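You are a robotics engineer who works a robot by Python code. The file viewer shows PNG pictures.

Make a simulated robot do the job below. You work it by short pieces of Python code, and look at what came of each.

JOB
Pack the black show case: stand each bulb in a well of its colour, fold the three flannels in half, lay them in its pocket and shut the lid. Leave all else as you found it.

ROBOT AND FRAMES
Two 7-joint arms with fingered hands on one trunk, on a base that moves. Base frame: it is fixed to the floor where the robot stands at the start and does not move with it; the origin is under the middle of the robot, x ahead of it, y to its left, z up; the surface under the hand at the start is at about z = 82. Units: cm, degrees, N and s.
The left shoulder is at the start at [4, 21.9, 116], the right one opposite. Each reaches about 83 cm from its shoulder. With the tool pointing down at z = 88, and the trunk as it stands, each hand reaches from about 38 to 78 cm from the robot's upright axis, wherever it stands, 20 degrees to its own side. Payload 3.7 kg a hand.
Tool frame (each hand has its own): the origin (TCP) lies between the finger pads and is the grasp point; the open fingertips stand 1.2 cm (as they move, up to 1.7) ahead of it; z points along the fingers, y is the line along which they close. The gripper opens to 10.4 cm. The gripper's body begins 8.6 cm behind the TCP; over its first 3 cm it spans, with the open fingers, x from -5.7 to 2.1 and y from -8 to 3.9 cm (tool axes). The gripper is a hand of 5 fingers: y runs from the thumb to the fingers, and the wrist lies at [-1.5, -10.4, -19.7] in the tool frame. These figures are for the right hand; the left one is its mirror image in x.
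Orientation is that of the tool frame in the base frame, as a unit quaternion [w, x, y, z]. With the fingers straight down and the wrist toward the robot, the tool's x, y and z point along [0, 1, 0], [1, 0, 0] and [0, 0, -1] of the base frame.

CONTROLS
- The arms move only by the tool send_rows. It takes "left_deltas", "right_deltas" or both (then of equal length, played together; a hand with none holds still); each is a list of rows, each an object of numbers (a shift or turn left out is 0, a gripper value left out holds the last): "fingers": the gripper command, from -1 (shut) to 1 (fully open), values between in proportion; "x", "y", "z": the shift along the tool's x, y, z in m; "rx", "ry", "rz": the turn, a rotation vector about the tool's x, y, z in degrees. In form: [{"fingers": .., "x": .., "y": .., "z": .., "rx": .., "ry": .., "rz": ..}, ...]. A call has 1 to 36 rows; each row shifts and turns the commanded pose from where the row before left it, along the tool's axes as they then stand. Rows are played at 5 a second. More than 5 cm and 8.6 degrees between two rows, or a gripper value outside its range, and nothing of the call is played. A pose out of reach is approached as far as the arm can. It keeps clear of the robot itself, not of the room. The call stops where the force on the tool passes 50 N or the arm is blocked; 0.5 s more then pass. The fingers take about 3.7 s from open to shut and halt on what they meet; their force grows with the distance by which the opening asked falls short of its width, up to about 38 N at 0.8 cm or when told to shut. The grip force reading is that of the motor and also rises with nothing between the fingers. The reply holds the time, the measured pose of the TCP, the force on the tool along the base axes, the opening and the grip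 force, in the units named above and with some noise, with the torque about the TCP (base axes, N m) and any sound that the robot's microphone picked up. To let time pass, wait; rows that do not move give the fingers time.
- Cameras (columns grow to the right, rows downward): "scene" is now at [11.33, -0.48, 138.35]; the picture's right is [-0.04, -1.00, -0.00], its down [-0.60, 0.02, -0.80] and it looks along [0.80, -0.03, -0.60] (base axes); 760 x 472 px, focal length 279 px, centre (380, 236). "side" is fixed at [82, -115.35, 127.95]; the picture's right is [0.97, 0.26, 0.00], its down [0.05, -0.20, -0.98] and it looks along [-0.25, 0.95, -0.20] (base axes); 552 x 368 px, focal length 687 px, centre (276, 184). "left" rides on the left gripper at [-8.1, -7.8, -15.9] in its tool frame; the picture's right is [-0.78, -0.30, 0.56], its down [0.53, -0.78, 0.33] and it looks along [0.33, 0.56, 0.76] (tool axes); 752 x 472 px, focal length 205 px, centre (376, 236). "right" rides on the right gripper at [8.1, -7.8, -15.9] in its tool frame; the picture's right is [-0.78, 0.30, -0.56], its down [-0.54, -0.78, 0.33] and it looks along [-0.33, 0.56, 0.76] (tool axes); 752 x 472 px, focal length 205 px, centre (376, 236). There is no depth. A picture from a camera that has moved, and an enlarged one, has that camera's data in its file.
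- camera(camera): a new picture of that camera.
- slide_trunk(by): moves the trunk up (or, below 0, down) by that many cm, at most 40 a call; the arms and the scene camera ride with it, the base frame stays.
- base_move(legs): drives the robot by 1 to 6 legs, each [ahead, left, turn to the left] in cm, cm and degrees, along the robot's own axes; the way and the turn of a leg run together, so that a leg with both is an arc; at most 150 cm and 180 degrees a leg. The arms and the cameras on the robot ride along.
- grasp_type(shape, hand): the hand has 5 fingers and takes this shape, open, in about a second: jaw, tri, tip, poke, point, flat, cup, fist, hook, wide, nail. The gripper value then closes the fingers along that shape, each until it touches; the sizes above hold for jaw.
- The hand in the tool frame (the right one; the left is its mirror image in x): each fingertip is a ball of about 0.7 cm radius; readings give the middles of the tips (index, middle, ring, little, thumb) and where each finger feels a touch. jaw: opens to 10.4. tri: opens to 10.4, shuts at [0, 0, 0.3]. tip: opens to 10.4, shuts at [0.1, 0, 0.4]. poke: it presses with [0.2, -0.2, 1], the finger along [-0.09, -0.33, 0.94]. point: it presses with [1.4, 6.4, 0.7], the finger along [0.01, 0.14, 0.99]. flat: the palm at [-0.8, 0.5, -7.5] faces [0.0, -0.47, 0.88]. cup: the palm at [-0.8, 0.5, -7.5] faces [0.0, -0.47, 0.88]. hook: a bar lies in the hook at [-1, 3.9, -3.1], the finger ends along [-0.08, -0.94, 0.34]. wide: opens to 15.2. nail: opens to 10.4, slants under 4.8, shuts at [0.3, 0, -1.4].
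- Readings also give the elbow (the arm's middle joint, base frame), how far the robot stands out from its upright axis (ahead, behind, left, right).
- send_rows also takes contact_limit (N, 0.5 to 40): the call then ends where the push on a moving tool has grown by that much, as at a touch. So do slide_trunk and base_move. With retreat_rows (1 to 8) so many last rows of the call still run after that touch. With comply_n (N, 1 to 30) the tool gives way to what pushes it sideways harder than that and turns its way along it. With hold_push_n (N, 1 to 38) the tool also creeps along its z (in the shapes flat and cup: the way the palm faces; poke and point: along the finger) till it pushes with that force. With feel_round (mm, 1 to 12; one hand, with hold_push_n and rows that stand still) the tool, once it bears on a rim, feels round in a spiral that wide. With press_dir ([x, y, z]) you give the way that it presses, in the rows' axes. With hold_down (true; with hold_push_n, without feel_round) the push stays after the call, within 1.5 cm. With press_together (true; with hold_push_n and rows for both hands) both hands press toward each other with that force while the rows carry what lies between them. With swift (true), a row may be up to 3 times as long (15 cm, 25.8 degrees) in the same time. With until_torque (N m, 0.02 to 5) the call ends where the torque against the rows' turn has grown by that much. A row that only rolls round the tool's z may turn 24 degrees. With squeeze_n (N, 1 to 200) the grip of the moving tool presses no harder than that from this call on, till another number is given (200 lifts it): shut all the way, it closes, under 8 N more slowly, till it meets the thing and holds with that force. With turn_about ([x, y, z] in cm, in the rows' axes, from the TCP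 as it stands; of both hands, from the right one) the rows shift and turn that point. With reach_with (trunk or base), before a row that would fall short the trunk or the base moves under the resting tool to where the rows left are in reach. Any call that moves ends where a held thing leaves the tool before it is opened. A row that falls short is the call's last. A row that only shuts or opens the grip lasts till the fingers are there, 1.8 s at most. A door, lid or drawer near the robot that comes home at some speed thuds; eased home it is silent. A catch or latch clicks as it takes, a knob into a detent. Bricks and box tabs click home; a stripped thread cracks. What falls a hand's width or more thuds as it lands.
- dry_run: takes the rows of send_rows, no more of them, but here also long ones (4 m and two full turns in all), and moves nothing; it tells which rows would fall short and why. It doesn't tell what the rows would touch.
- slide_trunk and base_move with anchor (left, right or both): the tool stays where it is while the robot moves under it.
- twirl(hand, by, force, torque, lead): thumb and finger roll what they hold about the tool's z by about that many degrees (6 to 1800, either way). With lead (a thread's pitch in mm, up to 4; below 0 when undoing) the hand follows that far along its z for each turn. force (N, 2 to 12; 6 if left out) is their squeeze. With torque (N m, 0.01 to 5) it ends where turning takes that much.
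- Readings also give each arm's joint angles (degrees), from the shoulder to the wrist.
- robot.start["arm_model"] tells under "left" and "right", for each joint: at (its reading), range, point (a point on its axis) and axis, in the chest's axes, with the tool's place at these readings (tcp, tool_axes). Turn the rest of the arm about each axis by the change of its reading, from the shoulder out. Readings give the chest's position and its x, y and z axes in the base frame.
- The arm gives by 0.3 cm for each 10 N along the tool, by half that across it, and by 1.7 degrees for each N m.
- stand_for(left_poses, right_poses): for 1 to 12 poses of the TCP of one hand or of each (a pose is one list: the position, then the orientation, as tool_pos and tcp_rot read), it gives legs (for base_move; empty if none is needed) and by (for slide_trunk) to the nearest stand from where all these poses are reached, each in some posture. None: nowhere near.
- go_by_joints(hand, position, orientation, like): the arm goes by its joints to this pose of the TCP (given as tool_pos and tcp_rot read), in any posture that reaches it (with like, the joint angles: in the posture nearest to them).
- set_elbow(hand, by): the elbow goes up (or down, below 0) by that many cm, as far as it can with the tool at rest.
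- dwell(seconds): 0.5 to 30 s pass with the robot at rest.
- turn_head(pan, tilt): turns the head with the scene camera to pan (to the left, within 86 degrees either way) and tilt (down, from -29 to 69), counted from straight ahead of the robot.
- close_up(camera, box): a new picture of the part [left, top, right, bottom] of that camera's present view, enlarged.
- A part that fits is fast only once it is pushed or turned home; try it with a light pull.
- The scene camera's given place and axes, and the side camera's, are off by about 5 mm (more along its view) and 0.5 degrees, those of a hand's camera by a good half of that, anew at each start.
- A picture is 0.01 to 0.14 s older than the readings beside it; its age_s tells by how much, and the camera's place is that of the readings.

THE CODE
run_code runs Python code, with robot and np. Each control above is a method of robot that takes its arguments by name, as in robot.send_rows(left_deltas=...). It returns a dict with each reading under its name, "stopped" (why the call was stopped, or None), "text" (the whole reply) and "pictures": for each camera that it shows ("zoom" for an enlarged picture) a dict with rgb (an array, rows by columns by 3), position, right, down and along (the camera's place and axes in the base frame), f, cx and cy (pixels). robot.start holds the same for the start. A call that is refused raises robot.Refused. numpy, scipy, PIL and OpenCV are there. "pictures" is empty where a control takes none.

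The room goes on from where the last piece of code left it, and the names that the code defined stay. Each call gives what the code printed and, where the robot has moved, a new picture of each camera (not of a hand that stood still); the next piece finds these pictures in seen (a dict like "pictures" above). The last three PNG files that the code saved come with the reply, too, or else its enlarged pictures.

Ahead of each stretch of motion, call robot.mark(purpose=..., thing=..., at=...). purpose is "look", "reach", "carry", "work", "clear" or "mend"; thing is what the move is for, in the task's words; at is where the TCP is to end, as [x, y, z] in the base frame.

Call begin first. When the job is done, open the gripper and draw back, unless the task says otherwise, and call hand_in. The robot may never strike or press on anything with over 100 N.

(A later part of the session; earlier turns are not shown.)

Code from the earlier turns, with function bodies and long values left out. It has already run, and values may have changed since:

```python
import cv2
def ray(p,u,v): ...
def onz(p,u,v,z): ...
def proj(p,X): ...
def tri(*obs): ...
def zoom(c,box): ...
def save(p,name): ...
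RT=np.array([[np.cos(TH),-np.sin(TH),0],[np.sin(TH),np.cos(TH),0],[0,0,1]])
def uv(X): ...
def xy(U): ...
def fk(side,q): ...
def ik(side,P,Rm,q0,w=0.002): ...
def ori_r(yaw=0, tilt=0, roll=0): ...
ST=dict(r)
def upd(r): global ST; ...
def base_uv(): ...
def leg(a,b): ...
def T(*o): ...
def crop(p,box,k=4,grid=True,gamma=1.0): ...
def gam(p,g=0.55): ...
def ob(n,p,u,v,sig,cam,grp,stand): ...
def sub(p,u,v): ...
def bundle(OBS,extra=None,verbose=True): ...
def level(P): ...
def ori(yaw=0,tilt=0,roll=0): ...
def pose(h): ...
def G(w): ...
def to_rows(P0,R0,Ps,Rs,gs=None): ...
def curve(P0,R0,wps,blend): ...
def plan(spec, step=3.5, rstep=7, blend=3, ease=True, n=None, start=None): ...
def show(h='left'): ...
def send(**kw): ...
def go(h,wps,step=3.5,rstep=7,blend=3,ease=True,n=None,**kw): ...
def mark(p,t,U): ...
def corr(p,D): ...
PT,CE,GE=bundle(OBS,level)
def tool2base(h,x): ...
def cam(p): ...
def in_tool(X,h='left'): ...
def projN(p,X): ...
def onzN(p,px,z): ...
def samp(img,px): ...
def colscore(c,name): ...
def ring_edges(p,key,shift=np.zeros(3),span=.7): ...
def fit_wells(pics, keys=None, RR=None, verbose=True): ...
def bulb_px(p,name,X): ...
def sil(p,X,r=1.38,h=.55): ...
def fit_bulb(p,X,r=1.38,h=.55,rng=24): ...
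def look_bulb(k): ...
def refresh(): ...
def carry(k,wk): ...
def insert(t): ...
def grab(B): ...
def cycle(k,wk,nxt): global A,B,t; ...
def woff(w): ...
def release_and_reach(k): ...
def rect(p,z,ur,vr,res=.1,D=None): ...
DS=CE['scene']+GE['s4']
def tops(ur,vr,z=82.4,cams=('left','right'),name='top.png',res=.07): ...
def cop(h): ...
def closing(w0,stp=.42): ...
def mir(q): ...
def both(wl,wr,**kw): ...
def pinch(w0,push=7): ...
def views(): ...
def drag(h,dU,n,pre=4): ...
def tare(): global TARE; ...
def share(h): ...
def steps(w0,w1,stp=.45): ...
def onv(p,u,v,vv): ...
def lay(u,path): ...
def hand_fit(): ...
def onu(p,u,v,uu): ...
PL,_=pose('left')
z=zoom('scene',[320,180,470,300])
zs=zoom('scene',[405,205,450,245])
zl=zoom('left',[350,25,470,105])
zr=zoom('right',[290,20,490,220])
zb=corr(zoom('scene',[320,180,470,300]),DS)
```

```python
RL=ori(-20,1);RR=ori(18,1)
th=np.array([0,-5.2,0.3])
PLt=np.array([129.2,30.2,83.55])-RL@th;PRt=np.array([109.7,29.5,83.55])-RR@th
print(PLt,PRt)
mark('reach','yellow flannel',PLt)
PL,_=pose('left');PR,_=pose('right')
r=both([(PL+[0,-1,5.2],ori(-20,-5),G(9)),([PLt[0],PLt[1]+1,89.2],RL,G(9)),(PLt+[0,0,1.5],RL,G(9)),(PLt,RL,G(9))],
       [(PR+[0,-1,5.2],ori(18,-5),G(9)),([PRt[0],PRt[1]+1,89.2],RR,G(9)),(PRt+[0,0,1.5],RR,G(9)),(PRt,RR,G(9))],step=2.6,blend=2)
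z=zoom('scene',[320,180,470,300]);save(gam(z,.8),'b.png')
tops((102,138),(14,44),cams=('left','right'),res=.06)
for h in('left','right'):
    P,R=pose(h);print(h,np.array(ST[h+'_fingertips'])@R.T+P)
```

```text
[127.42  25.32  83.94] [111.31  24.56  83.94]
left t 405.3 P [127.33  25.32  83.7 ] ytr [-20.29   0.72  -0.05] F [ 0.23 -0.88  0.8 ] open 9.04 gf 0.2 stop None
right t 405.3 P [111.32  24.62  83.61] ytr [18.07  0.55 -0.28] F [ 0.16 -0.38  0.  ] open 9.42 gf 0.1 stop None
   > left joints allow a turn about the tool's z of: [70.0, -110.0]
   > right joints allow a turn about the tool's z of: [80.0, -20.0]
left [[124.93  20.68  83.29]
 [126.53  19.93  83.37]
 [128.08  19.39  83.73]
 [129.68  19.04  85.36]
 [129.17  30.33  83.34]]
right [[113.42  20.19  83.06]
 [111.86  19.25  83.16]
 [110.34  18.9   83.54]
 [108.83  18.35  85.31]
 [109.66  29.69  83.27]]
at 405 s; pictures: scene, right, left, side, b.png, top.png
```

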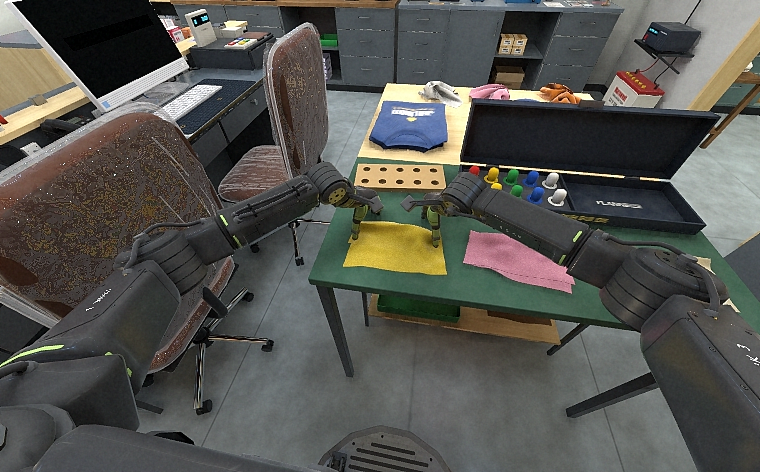

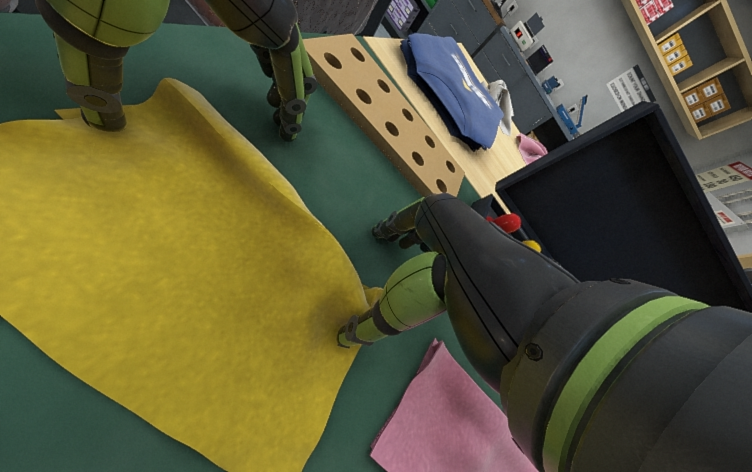

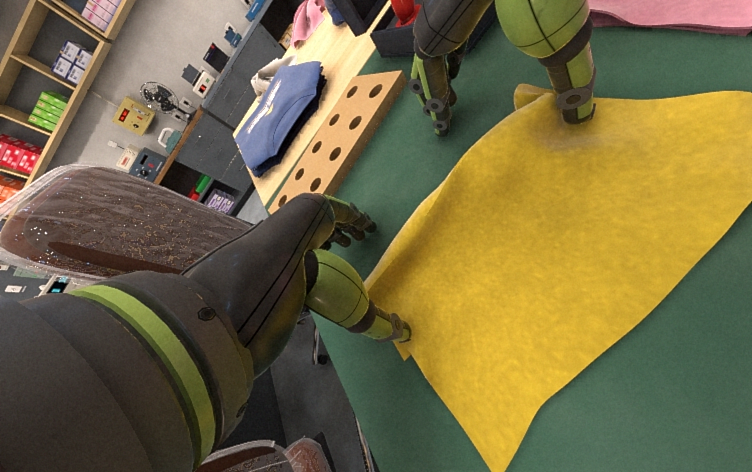

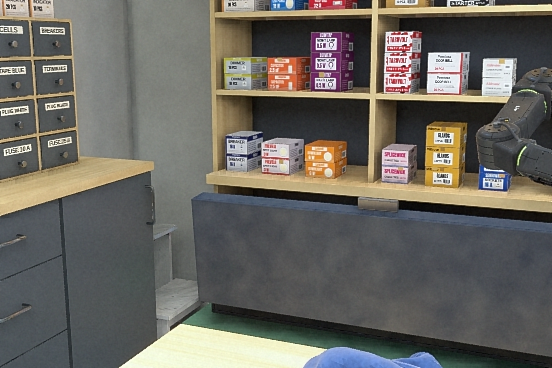

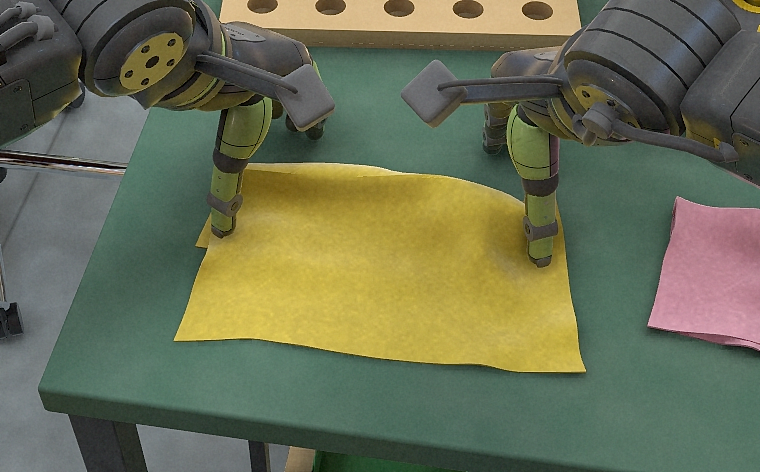

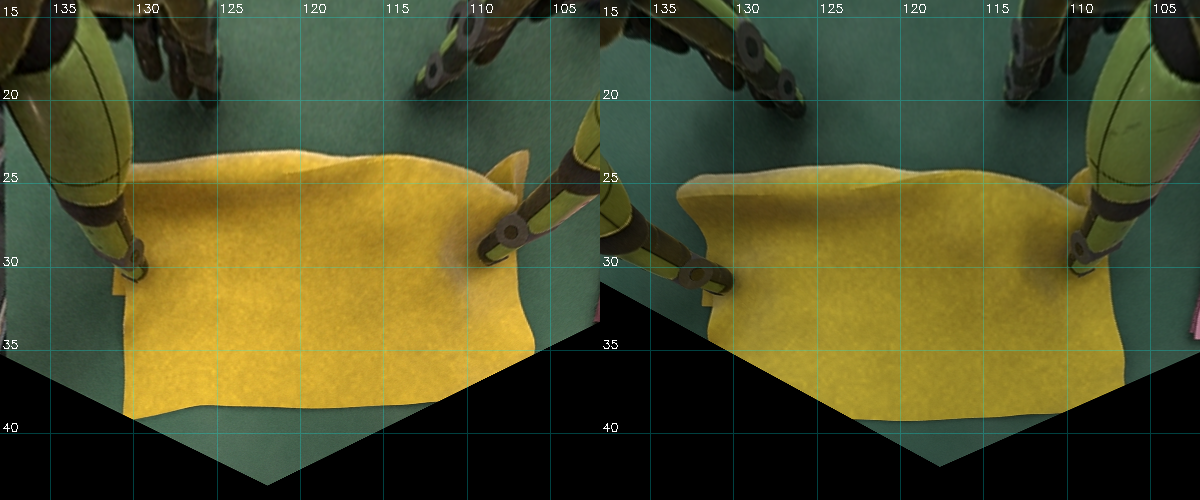

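```python
mark('mend','yellow flannel',PLt+[0,1.5,0])
r=send(left_deltas=drag('left',[-0.2,1.3,0],5,pre=3),right_deltas=drag('right',[0,3,0],5,pre=3),hold_push_n=6)
z=zoom('scene',[320,180,470,300]);save(gam(z,.8),'b.png')
tops((102,138),(14,44),cams=('left','right'),res=.06)
zl=zoom('left',[470,50,630,160]);save(gam(zl,.7),'c.png')
```

```text
left t 407.4 P [127.07  26.58  83.48] ytr [-20.29   0.47   0.  ] F [ 0.84 -3.01  5.4 ] open 8.96 gf 0.0 stop None
right t 407.4 P [111.39  27.55  83.34] ytr [18.19  0.55 -0.28] F [ 0.47 -2.56  4.1 ] open 8.99 gf 0.0 stop None
   > left_touch: [-, [0.67, 5.53, 1.25], -, -, -]
   > right_touch: [-, [-0.8, 5.65, 1.07], -, -, -]
   > left joints allow a turn about the tool's z of: [80.0, -120.0]
   > right joints allow a turn about the tool's z of: [90.0, -20.0]
at 408 s; pictures: scene, right, left, side, b.png, top.png, c.png
```

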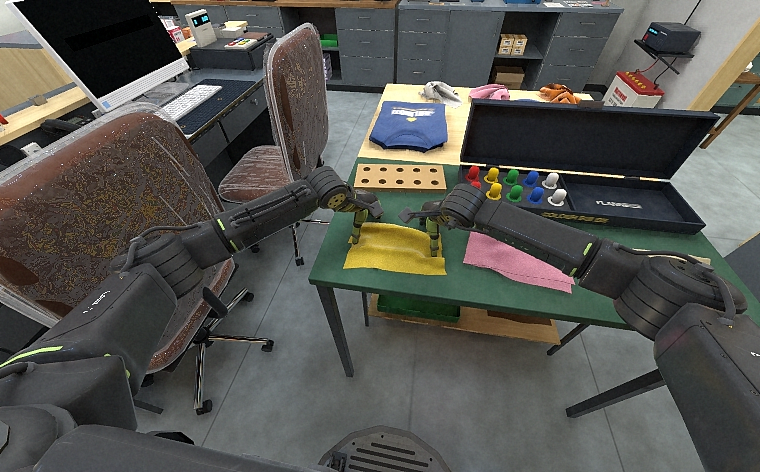

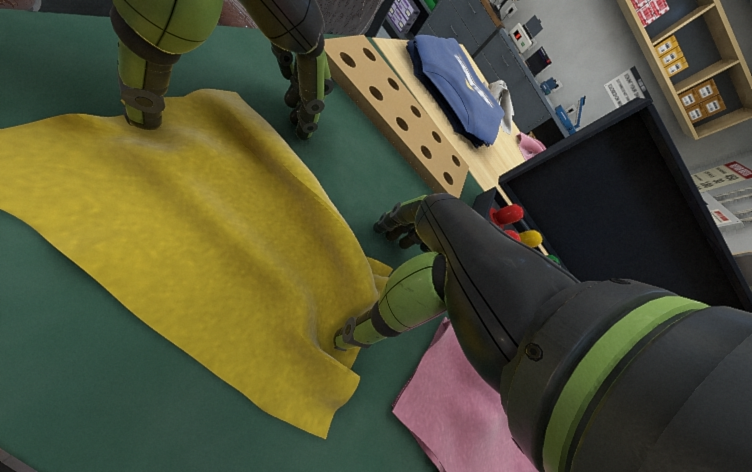

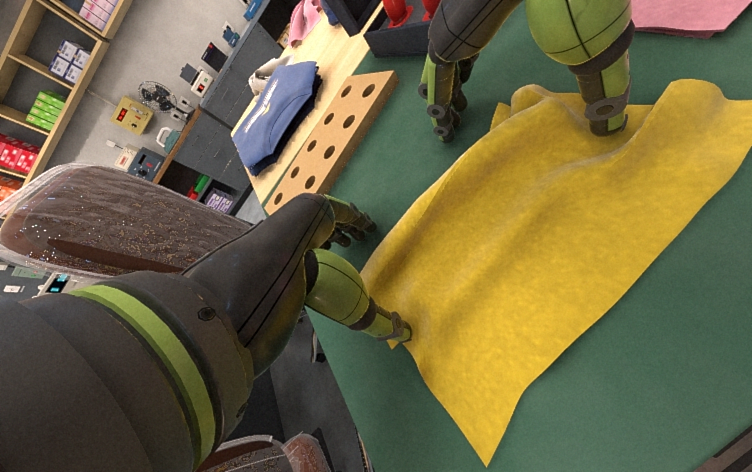

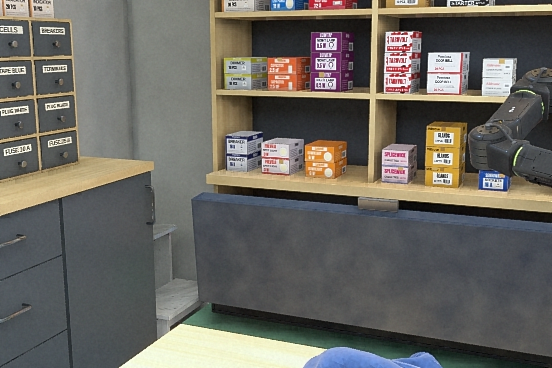

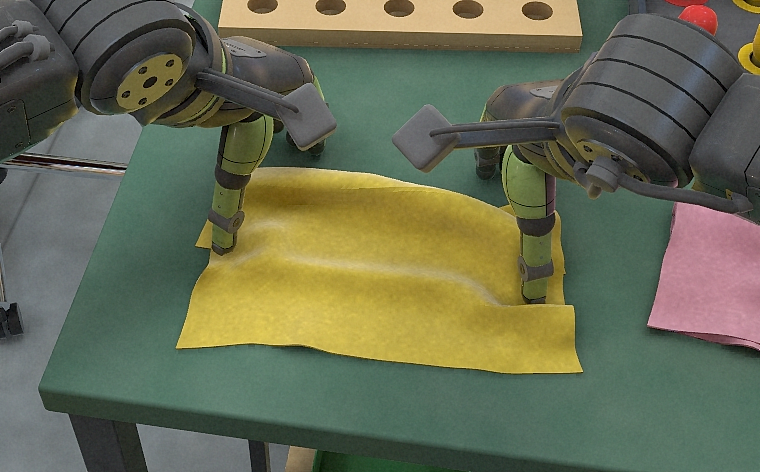

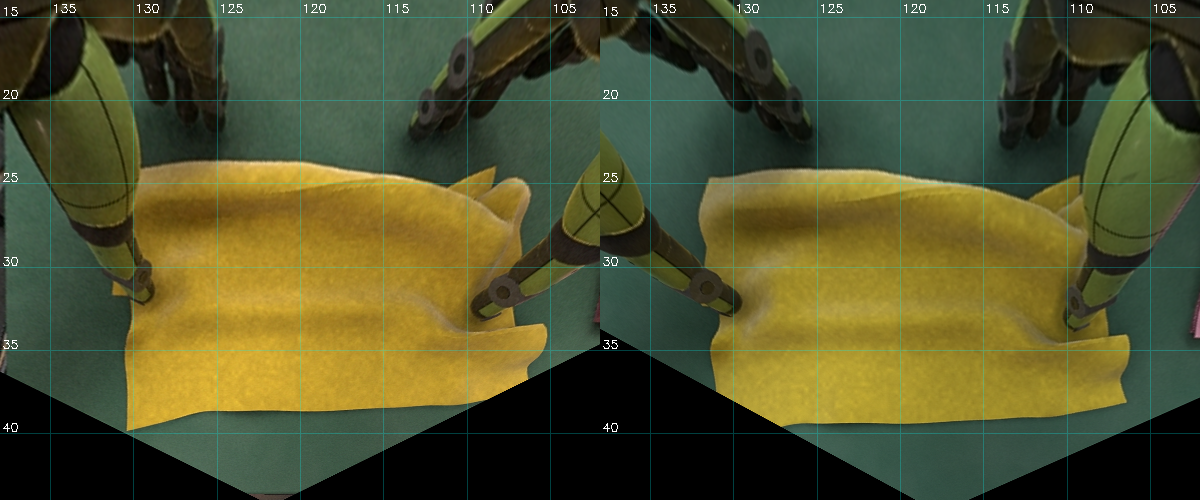

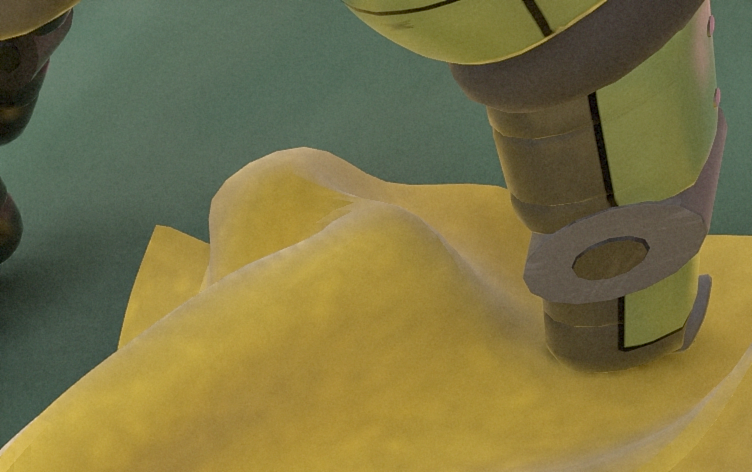

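```python
PR,R2=pose('right');thw=PR+R2@np.array(ST['right_fingertips'][4])
RR=ori(18,12);Pn=thw-RR@np.array(ST['right_fingertips'][4])
print(thw,Pn)
mark('work','yellow flannel',[111,27,83.8])
r=go('right',[(Pn,RR)],n=3,ease=False)
def gather(h,w0,w1,dU,n):
    P,R=pose(h);d=R.T@np.array(dU,float)/100/n
    return [dict(fingers=G(w),x=float(d[0]),y=float(d[1]),z=float(d[2])) for w in np.linspace(w0,w1,n+1)[1:]]
PR,_=pose('right');PL,_=pose('left')
rl=[{}]*2+gather('left',9,3.3,[1.0,22.0-PL[1],0],14)
rr=[{}]*2+gather('right',9,3.3,[111.0-PR[0],27.1-PR[1],0],14)
r=send(left_deltas=rl,right_deltas=rr,hold_push_n=6)
views()
z=zoom('scene',[320,180,470,300]);save(gam(z,.8),'b.png')
tops((102,138),(14,44),cams=('left','right'),res=.06)
for h in('left','right'):
    P,R=pose(h);print(h,np.array(ST[h+'_fingertips'])@R.T+P)
```

```text
[109.81  32.8   82.92] [111.31  27.73  84.42]
right t 408.8 P [111.39  28.    84.41] ytr [17.83 11.33  0.54] F [1.3  0.79 5.2 ] open 9.29 gf 0.1 stop None
   > left_touch: [-, [0.68, 5.44, 1.18], -, -, -]
   > right joints allow a turn about the tool's z of: [120.0, -30.0]
left t 412.5 P [128.01  22.11  83.68] ytr [-20.18   0.28  -0.17] F [0.49 2.19 6.3 ] open 3.81 gf 0.0 stop None
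right t 412.5 P [110.71  27.01  84.1 ] ytr [17.76 11.54  0.19] F [ 0.47 -0.44 -0.7 ] open 3.1 gf 12.3 stop None
   > left joints allow a turn about the tool's z of: [50.0, -90.0]
   > right joints allow a turn about the tool's z of: [110.0, -30.0]
left [[126.64  20.15  83.27]
 [128.25  19.47  83.22]
 [129.78  18.89  83.71]
 [131.17  18.2   84.87]
 [129.08  25.12  83.4 ]]
right [[111.7   25.73  84.23]
 [110.34  24.64  84.22]
 [108.61  24.45  84.46]
 [107.04  24.06  85.7 ]
 [110.21  28.72  83.68]]
at 413 s; pictures: scene, right, left, side, a.png, b.png, top.png
```

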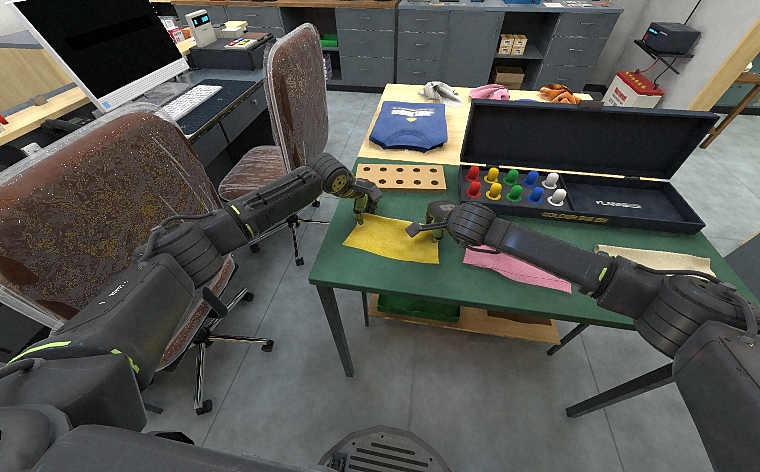

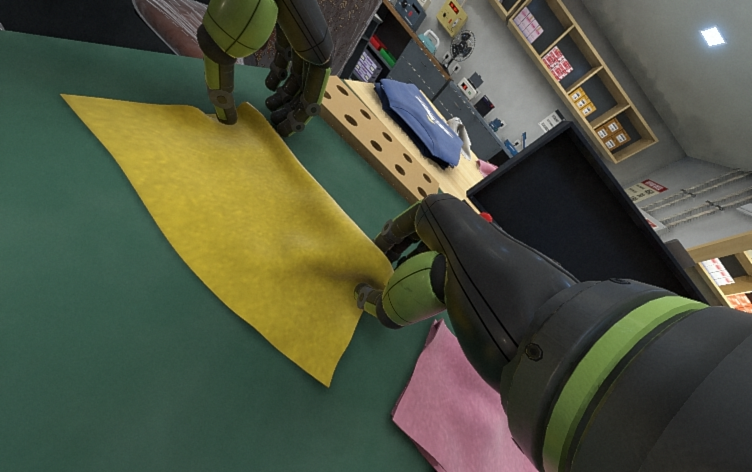

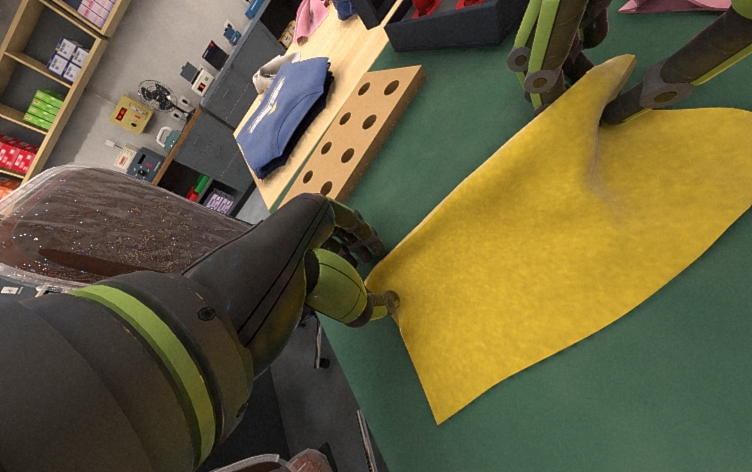

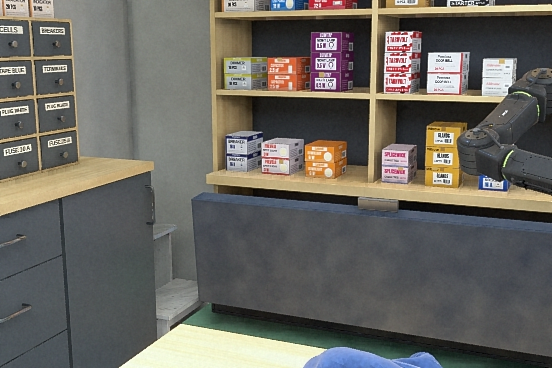

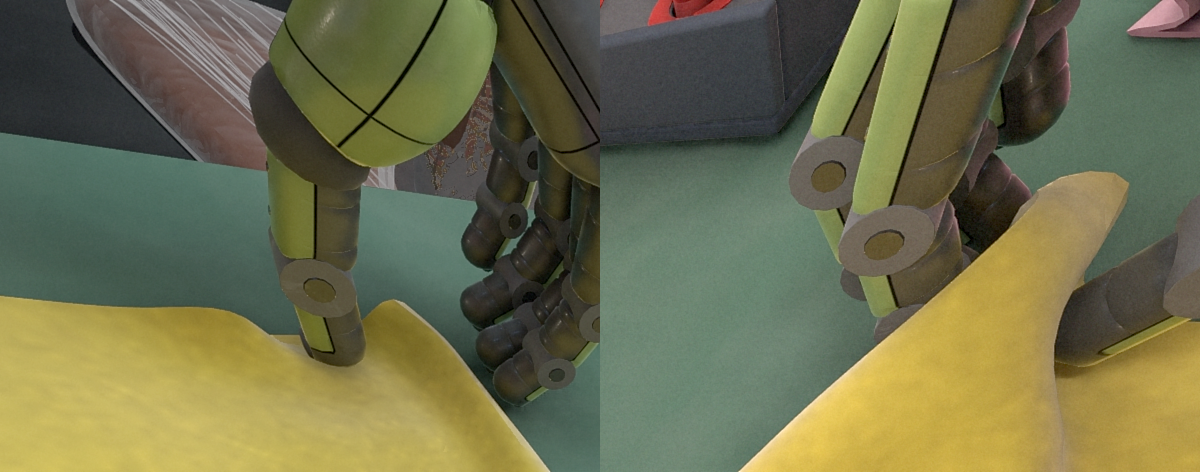

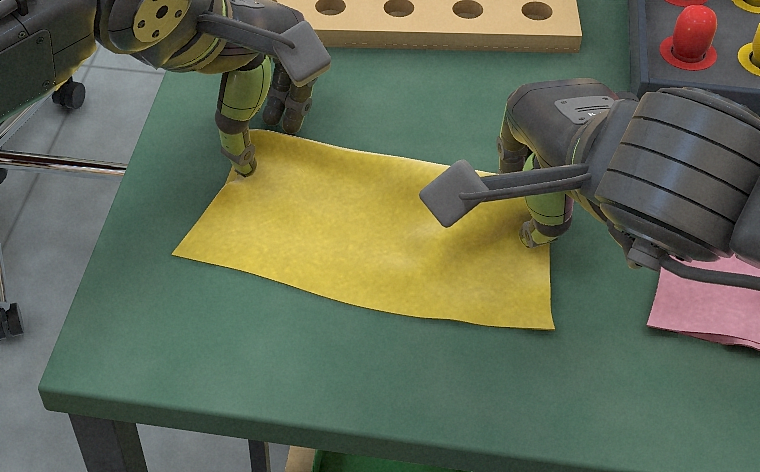

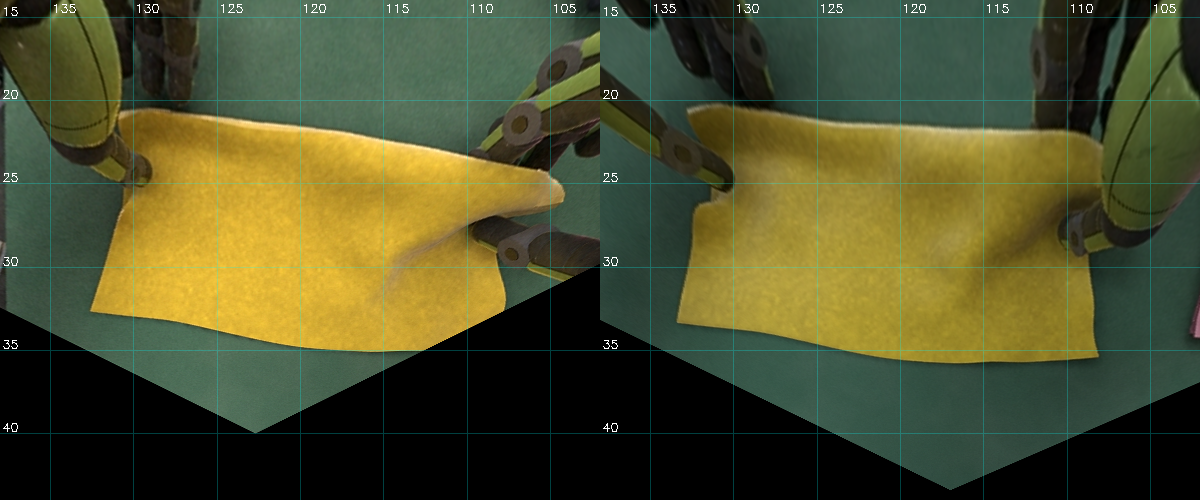

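```python
PR,_=pose('right')
rr=plan({'right':[([110.9,26.4,84.75],ori(18,0))]},n=4,ease=False)['right_deltas']
rr[1]['fingers']=-1
rr=rr+[{}]*5
rl=[{},dict(fingers=-1,z=2e-5)]+[{}]*7
r=send(left_deltas=rl,right_deltas=rr,squeeze_n=15)
views()
z=zoom('scene',[320,180,470,300]);save(gam(z,.8),'b.png')
tops((102,138),(14,44),cams=('left','right'),res=.06)
for h in('left','right'):
    P,R=pose(h);print(h,np.array(ST[h+'_fingertips'])@R.T+P)
```

```text
left t 415.7 P [128.06  22.04  83.66] ytr [-20.29   0.72  -0.05] F [ 0.3  -2.08  4.4 ] open 0.0 gf 15.2 stop None
right t 415.7 P [110.98  26.31  84.72] ytr [17.84  0.59  0.18] F [ 0.26 -0.37 -0.7 ] open 0.22 gf 14.7 stop None
   > left_mean force: [0.36, -0.47, 5.24]
   > right_mean force: [0.34, -0.3, -0.86]
   > left joints allow a turn about the tool's z of: [50.0, -90.0]
   > right joints allow a turn about the tool's z of: [90.0, -20.0]
left [[127.62  22.52  83.42]
 [129.11  21.78  83.26]
 [130.72  21.09  83.64]
 [132.07  20.49  84.9 ]
 [128.53  23.56  83.47]]
right [[111.66  26.08  84.37]
 [110.14  25.37  84.29]
 [108.36  25.49  84.56]
 [106.97  24.81  85.87]
 [110.75  27.37  84.48]]
at 417 s; pictures: scene, right, left, side, a.png, b.png, top.png
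```

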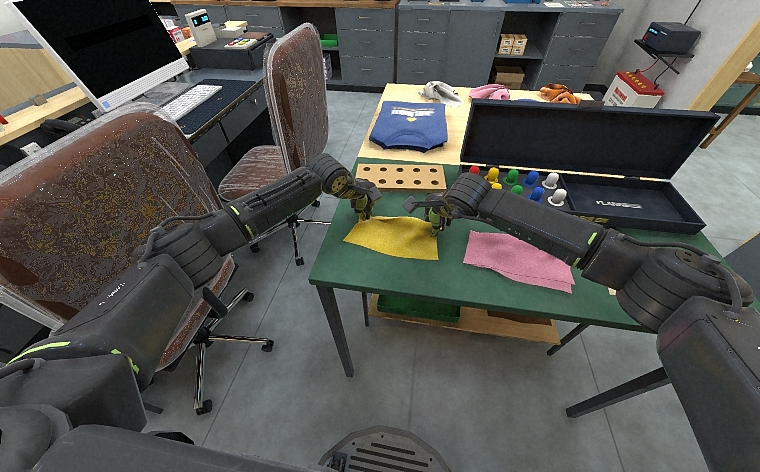

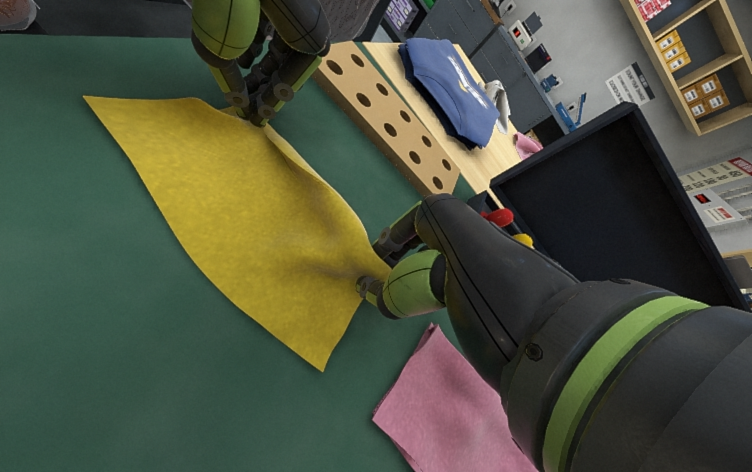

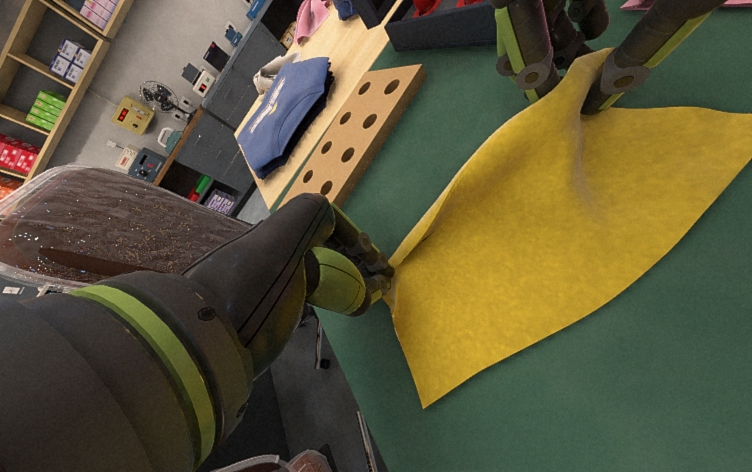

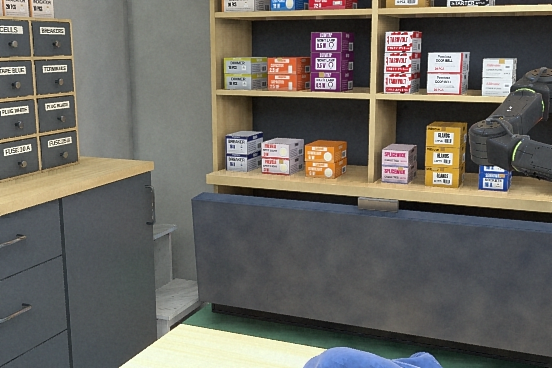

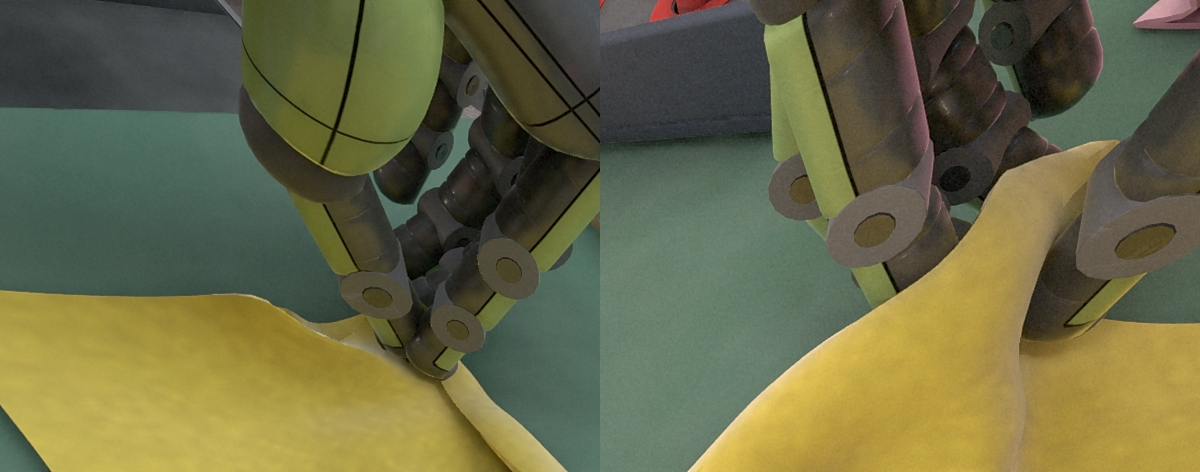

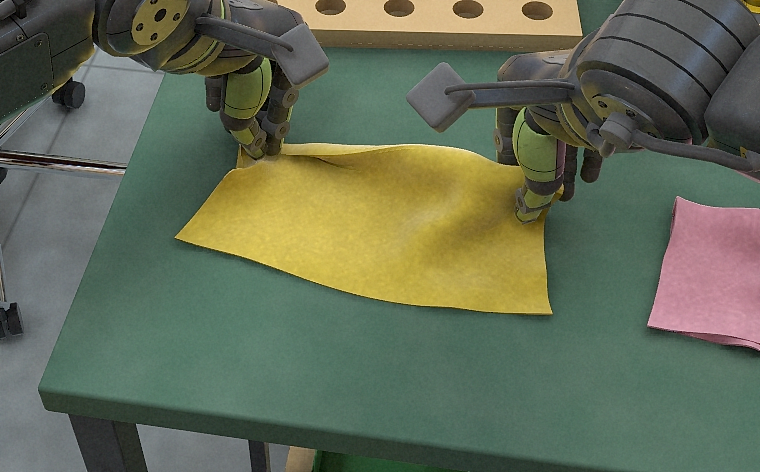

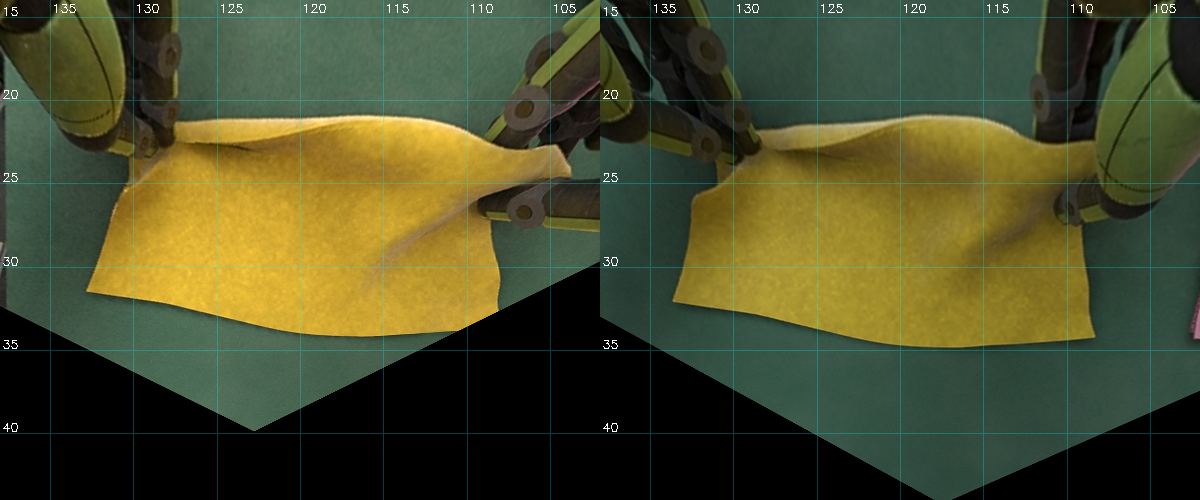

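```python
z=zoom('right',[205,80,305,150]);save(gam(z,.6),'a.png')
z=zoom('scene',[355,195,390,220]);save(gam(z,.7),'b.png')
z=zoom('left',[350,240,440,320]);save(gam(z,.6),'c.png')
print([l for l in r['text'].split('\n') if 'touch' in l or 'left_' in l])
```

```text
['left_tool_pos: [129.89, 3.55, 83.66]', 'left_tcp_rot: [0.006, 0.969, -0.246, -0.002]', 'left_force: [0.0, -2.1, 4.4]', 'left_mean force: [0.36, -0.47, 5.24]', 'left_torque: [0.16, -0.03, -0.08]', 'left_opening: 0.0', 'left_finger_force: 15.2', 'left_shape: jaw', 'left_fingertips: [[-0.57, -0.3, 0.24], [1.08, -0.13, 0.4], [2.83, -0.03, 0.02], [4.3, 0.08, -1.24], [-0.08, -1.59, 0.17]]', 'left_joint angles: [62.4, 27.9, -64.6, 68.1, 52.6, -54.5, 17.7]', 'left_elbow: [154.91, 35.18, 103.81]']
at 417 s; pictures: a.png, b.png, c.png
```

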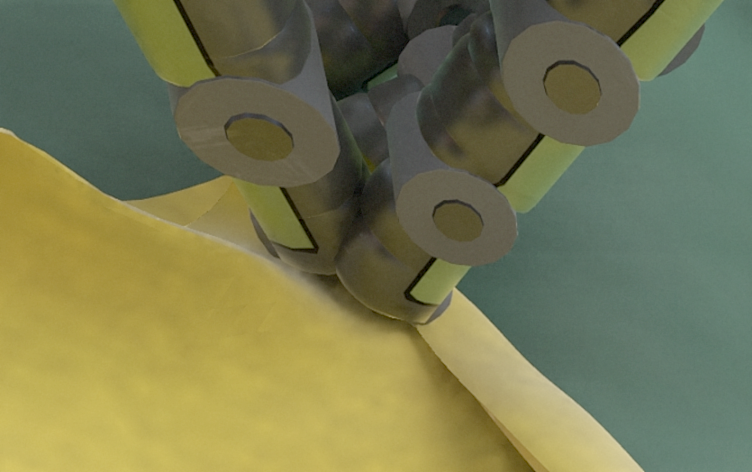

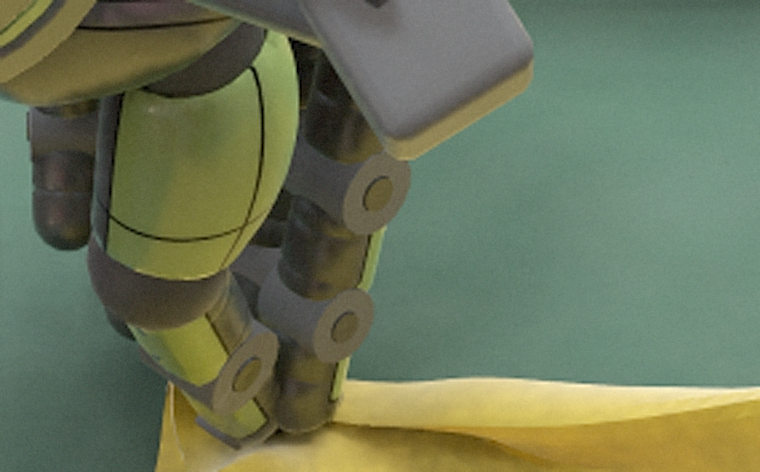

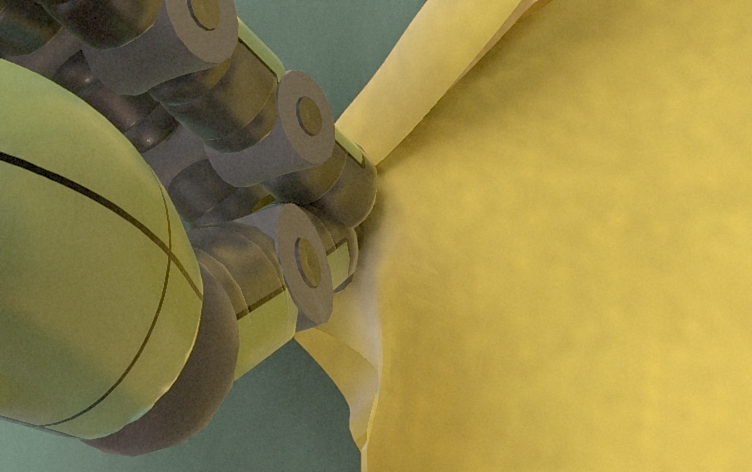

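```python
mark('mend','yellow flannel',[127,23.5,88])
r=both([([128.0,22.3,86.0],ori(-20,0),G(5.5)),([127.6,23.2,88.3],ori(-20,0),G(5.5)),([127.4,23.8,89.3],ori(-20,0),G(5.5))],
       [([110.9,26.4,85.2],ori(18,0)),([110.9,26.9,88.0],ori(18,0)),([111.0,27.5,91.5],ori(18,0))],n=9,blend=1)
views()
z=zoom('scene',[320,180,470,300]);save(gam(z,.8),'b.png')
tops((102,138),(14,44),cams=('left','right'),res=.06)
```

```text
left t 419.1 P [127.47  23.84  89.12] ytr [-19.82  -0.25   0.06] F [ 0.41 -0.75  0.5 ] open 5.62 gf 0.1 stop None
right t 419.1 P [111.01  27.49  91.57] ytr [18.3  -0.03 -0.34] F [ 0.48 -0.54 -1.3 ] open 0.05 gf 15.0 stop None
   > left joints allow a turn about the tool's z of: [70.0, -110.0]
   > right joints allow a turn about the tool's z of: [100.0, -20.0]
at 419 s; pictures: scene, right, left, side, a.png, b.png, top.png
```

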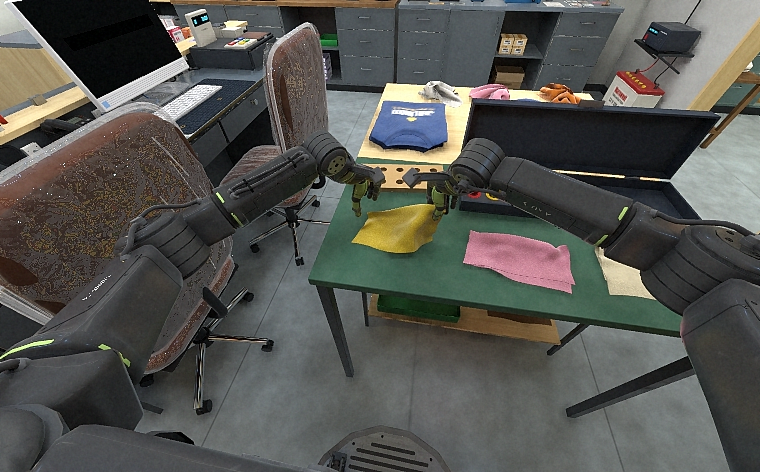

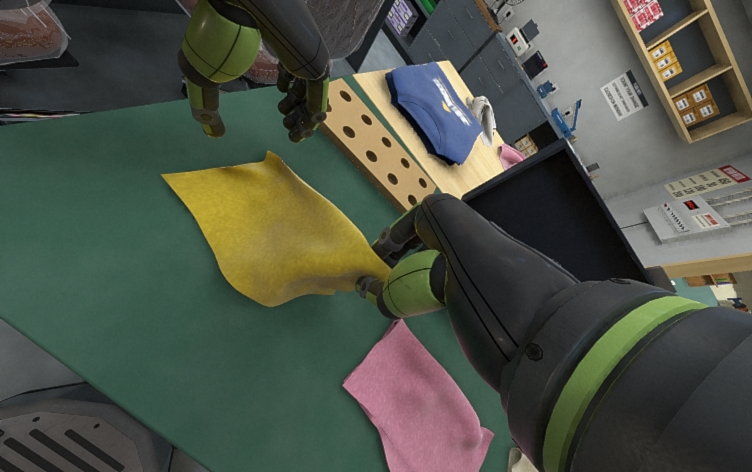

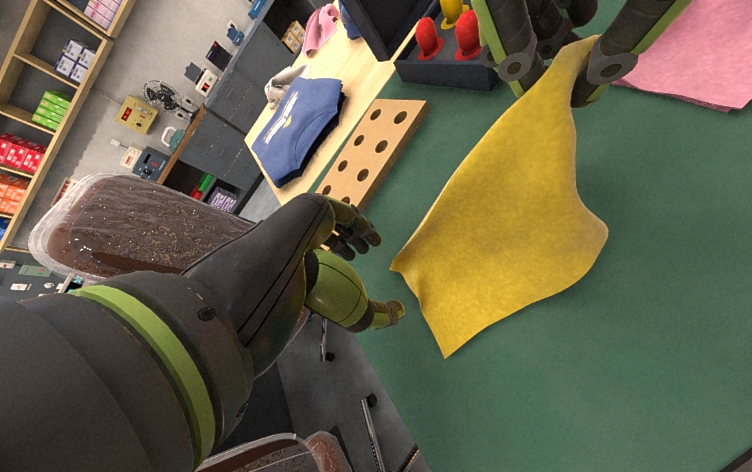

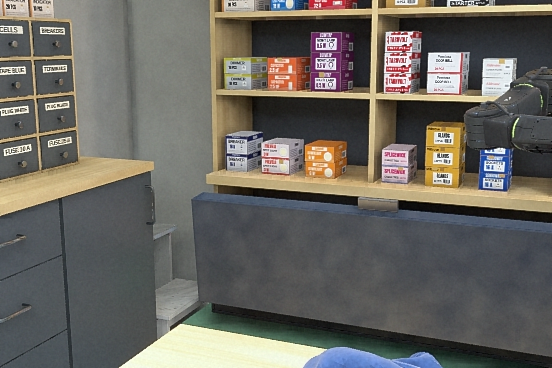

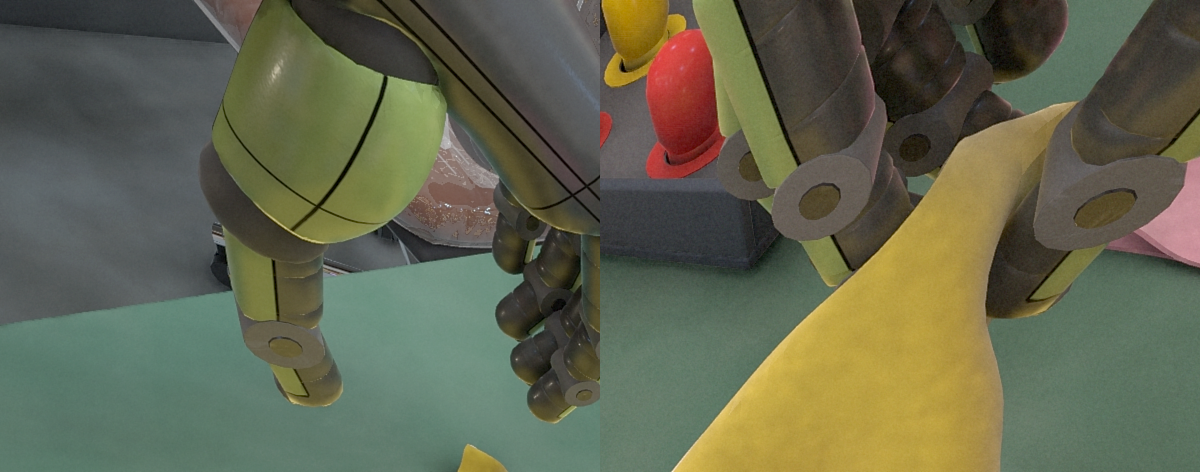

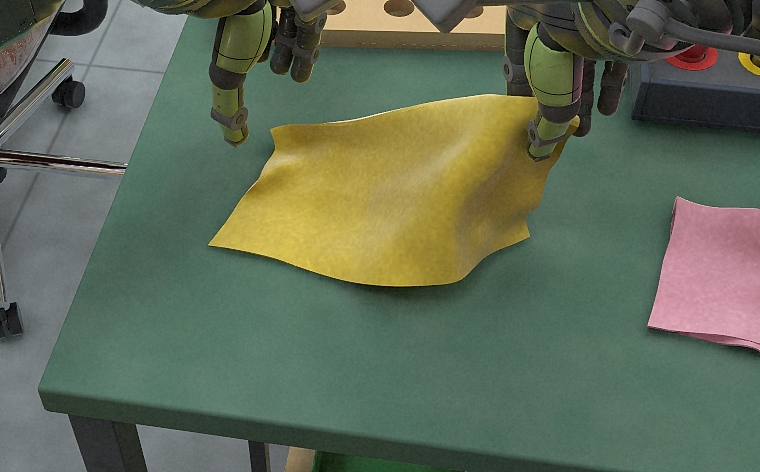

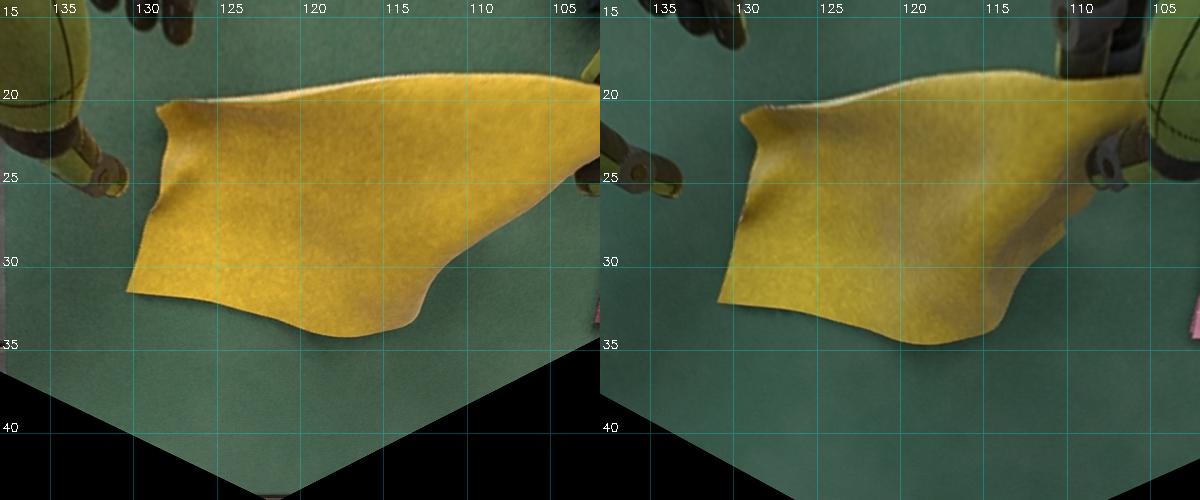

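```python
zb=corr(zoom('scene',[320,180,470,300]),DS)
pl_=corr(robot.camera(camera='left')['pictures']['left'],CE['left']);pr_=corr(robot.camera(camera='right')['pictures']['right'],CE['right'])
print('end',T((zb,272,128),(pl_,390,268),(pr_,268,152)))
print('corner',T((zb,208,245),(pl_,445,358),(pr_,162,175)))
def ymask(p):
    im=np.asarray(p['rgb']).astype(float);return ((im[...,0]>im[...,2]*1.7)&(im[...,1]>im[...,2]*1.45)&(im[...,0]>im[...,1]*0.95)&(im[...,0]>70))
def crest(us,pics,maskf,zr=(82.4,95),vr=(12,34)):
    # visual hull section at each u: far/top boundary
    vs=np.arange(*vr,.1);zs=np.arange(*zr,.1);Vv,Z=np.meshgrid(vs,zs);ims=[]
    for u in us:
        X=np.stack([np.full_like(Vv,u),Vv,Z],-1)@RT.T;im=np.zeros(Vv.shape+(3,),np.uint8)
        for k,p in enumerate(pics):
            px,w=projN(p,X);m=maskf(p).astype(np.float32)
            im[...,k]=255*cv2.remap(m,(px[...,0]-.5).astype(np.float32),(px[...,1]-.5).astype(np.float32),cv2.INTER_LINEAR)
        im=cv2.resize(im[::-1].copy(),None,fx=2,fy=2)
        for v in range(15,int(vr[1]),5):x=int((v-vr[0])*20);cv2.line(im,(x,0),(x,im.shape[0]),(128,128,128),1);cv2.putText(im,str(v),(x,12),0,.4,(255,128,0),1)
        for z in range(84,int(zr[1]),2):y=int((zr[1]-z)*20);cv2.line(im,(0,y),(im.shape[1],y),(128,128,128),1);cv2.putText(im,str(z),(0,y),0,.4,(255,128,0),1)
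        cv2.putText(im,'u=%g'%u,(30,30),0,.6,(255,128,0),2);ims.append(im)
    return ims
ims=crest([127,125,123,121],[zb,pl_,pr_],ymask)
save(np.vstack([np.hstack(ims[:2]),np.hstack(ims[2:])]),'a.png')
z=zoom('right',[150,130,350,260]);save(gam(z,.7),'b.png')
z=zoom('left',[370,180,520,370]);save(gam(z,.7),'c.png')
```

```text
end (array([128.09,  22.31,  84.73]), [0.12, 0.49, 0.37])
corner (array([130.56,  31.8 ,  82.58]), [0.04, 0.41, 0.38])
at 419 s; pictures: a.png, b.png, c.png
```

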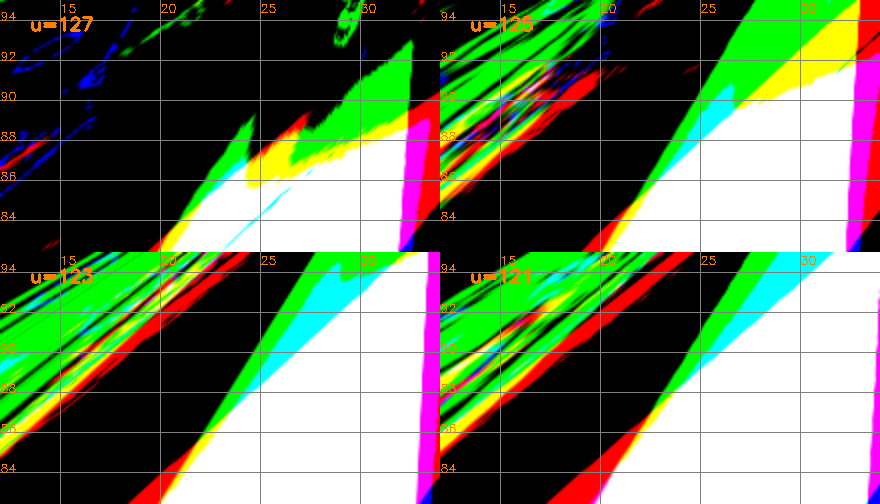

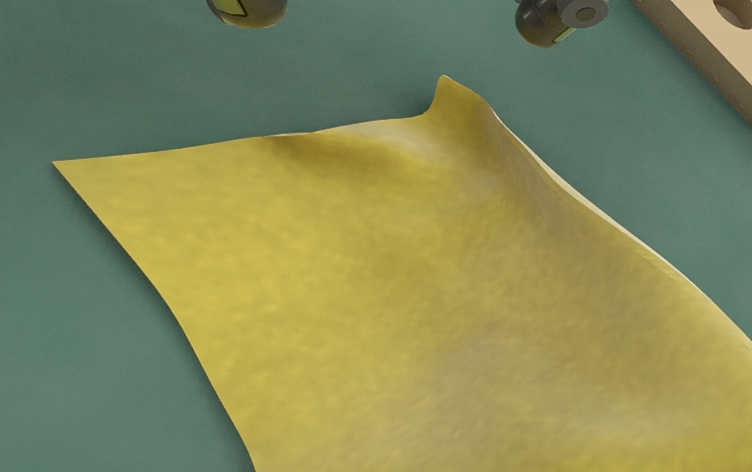

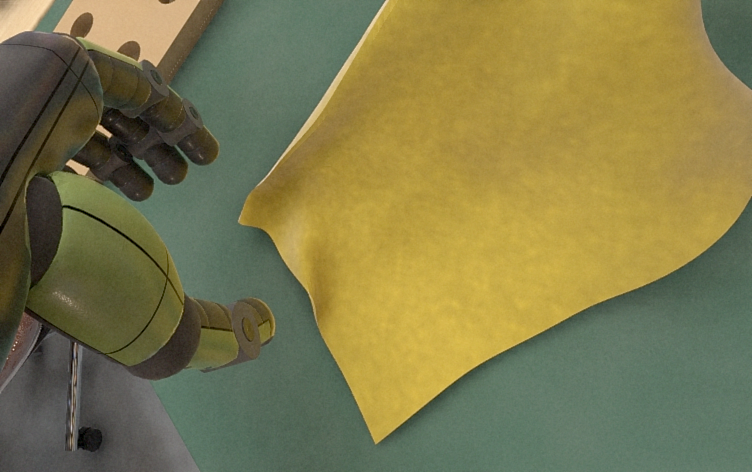

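```python
RL=ori(-20,-10)
mark('reach','yellow flannel',[123.8,22.3,84])
r=both([([124.6,22.8,89.0],ori(-20,-6),G(5.5)),([123.8,22.2,87],RL,G(5.5)),([123.8,22.2,84.05],RL,G(5.5))],
       [([111.3,27.3,93.0],ori(18,0)),([111.4,27.2,93.2],ori(18,0)),([111.4,27.2,93.21],ori(18,0))],step=1.8,blend=1)
z=zoom('right',[170,110,390,280]);save(gam(z,.7),'a.png')
z=zoom('scene',[340,180,450,260]);save(gam(z,.8),'b.png')
z=zoom('left',[330,180,500,350]);save(gam(z,.7),'c.png')
for h in('left',):
    P,R=pose(h);print(h,np.array(ST[h+'_fingertips'])@R.T+P)
```

```text
left t 420.7 P [123.73  22.14  84.1 ] ytr [-19.9   -9.71   0.05] F [ 0.38 -0.55  2.5 ] open 5.62 gf 0.1 stop None
right t 420.7 P [111.39  27.23  93.22] ytr [17.84 -0.11  0.01] F [ 0.27 -0.47 -1.2 ] open 0.05 gf 15.0 stop None
   > left_touch: [[-0.95, 3.49, 1.21], -, -, -, -]
   > left joints allow a turn about the tool's z of: [30.0, -60.0]
   > right joints allow a turn about the tool's z of: [100.0, -20.0]
left [[122.04  19.26  83.14]
 [123.59  18.56  83.13]
 [125.15  17.96  83.48]
 [126.54  17.07  84.58]
 [124.92  25.57  84.37]]
at 421 s; pictures: scene, right, left, side, a.png, b.png, c.png
```

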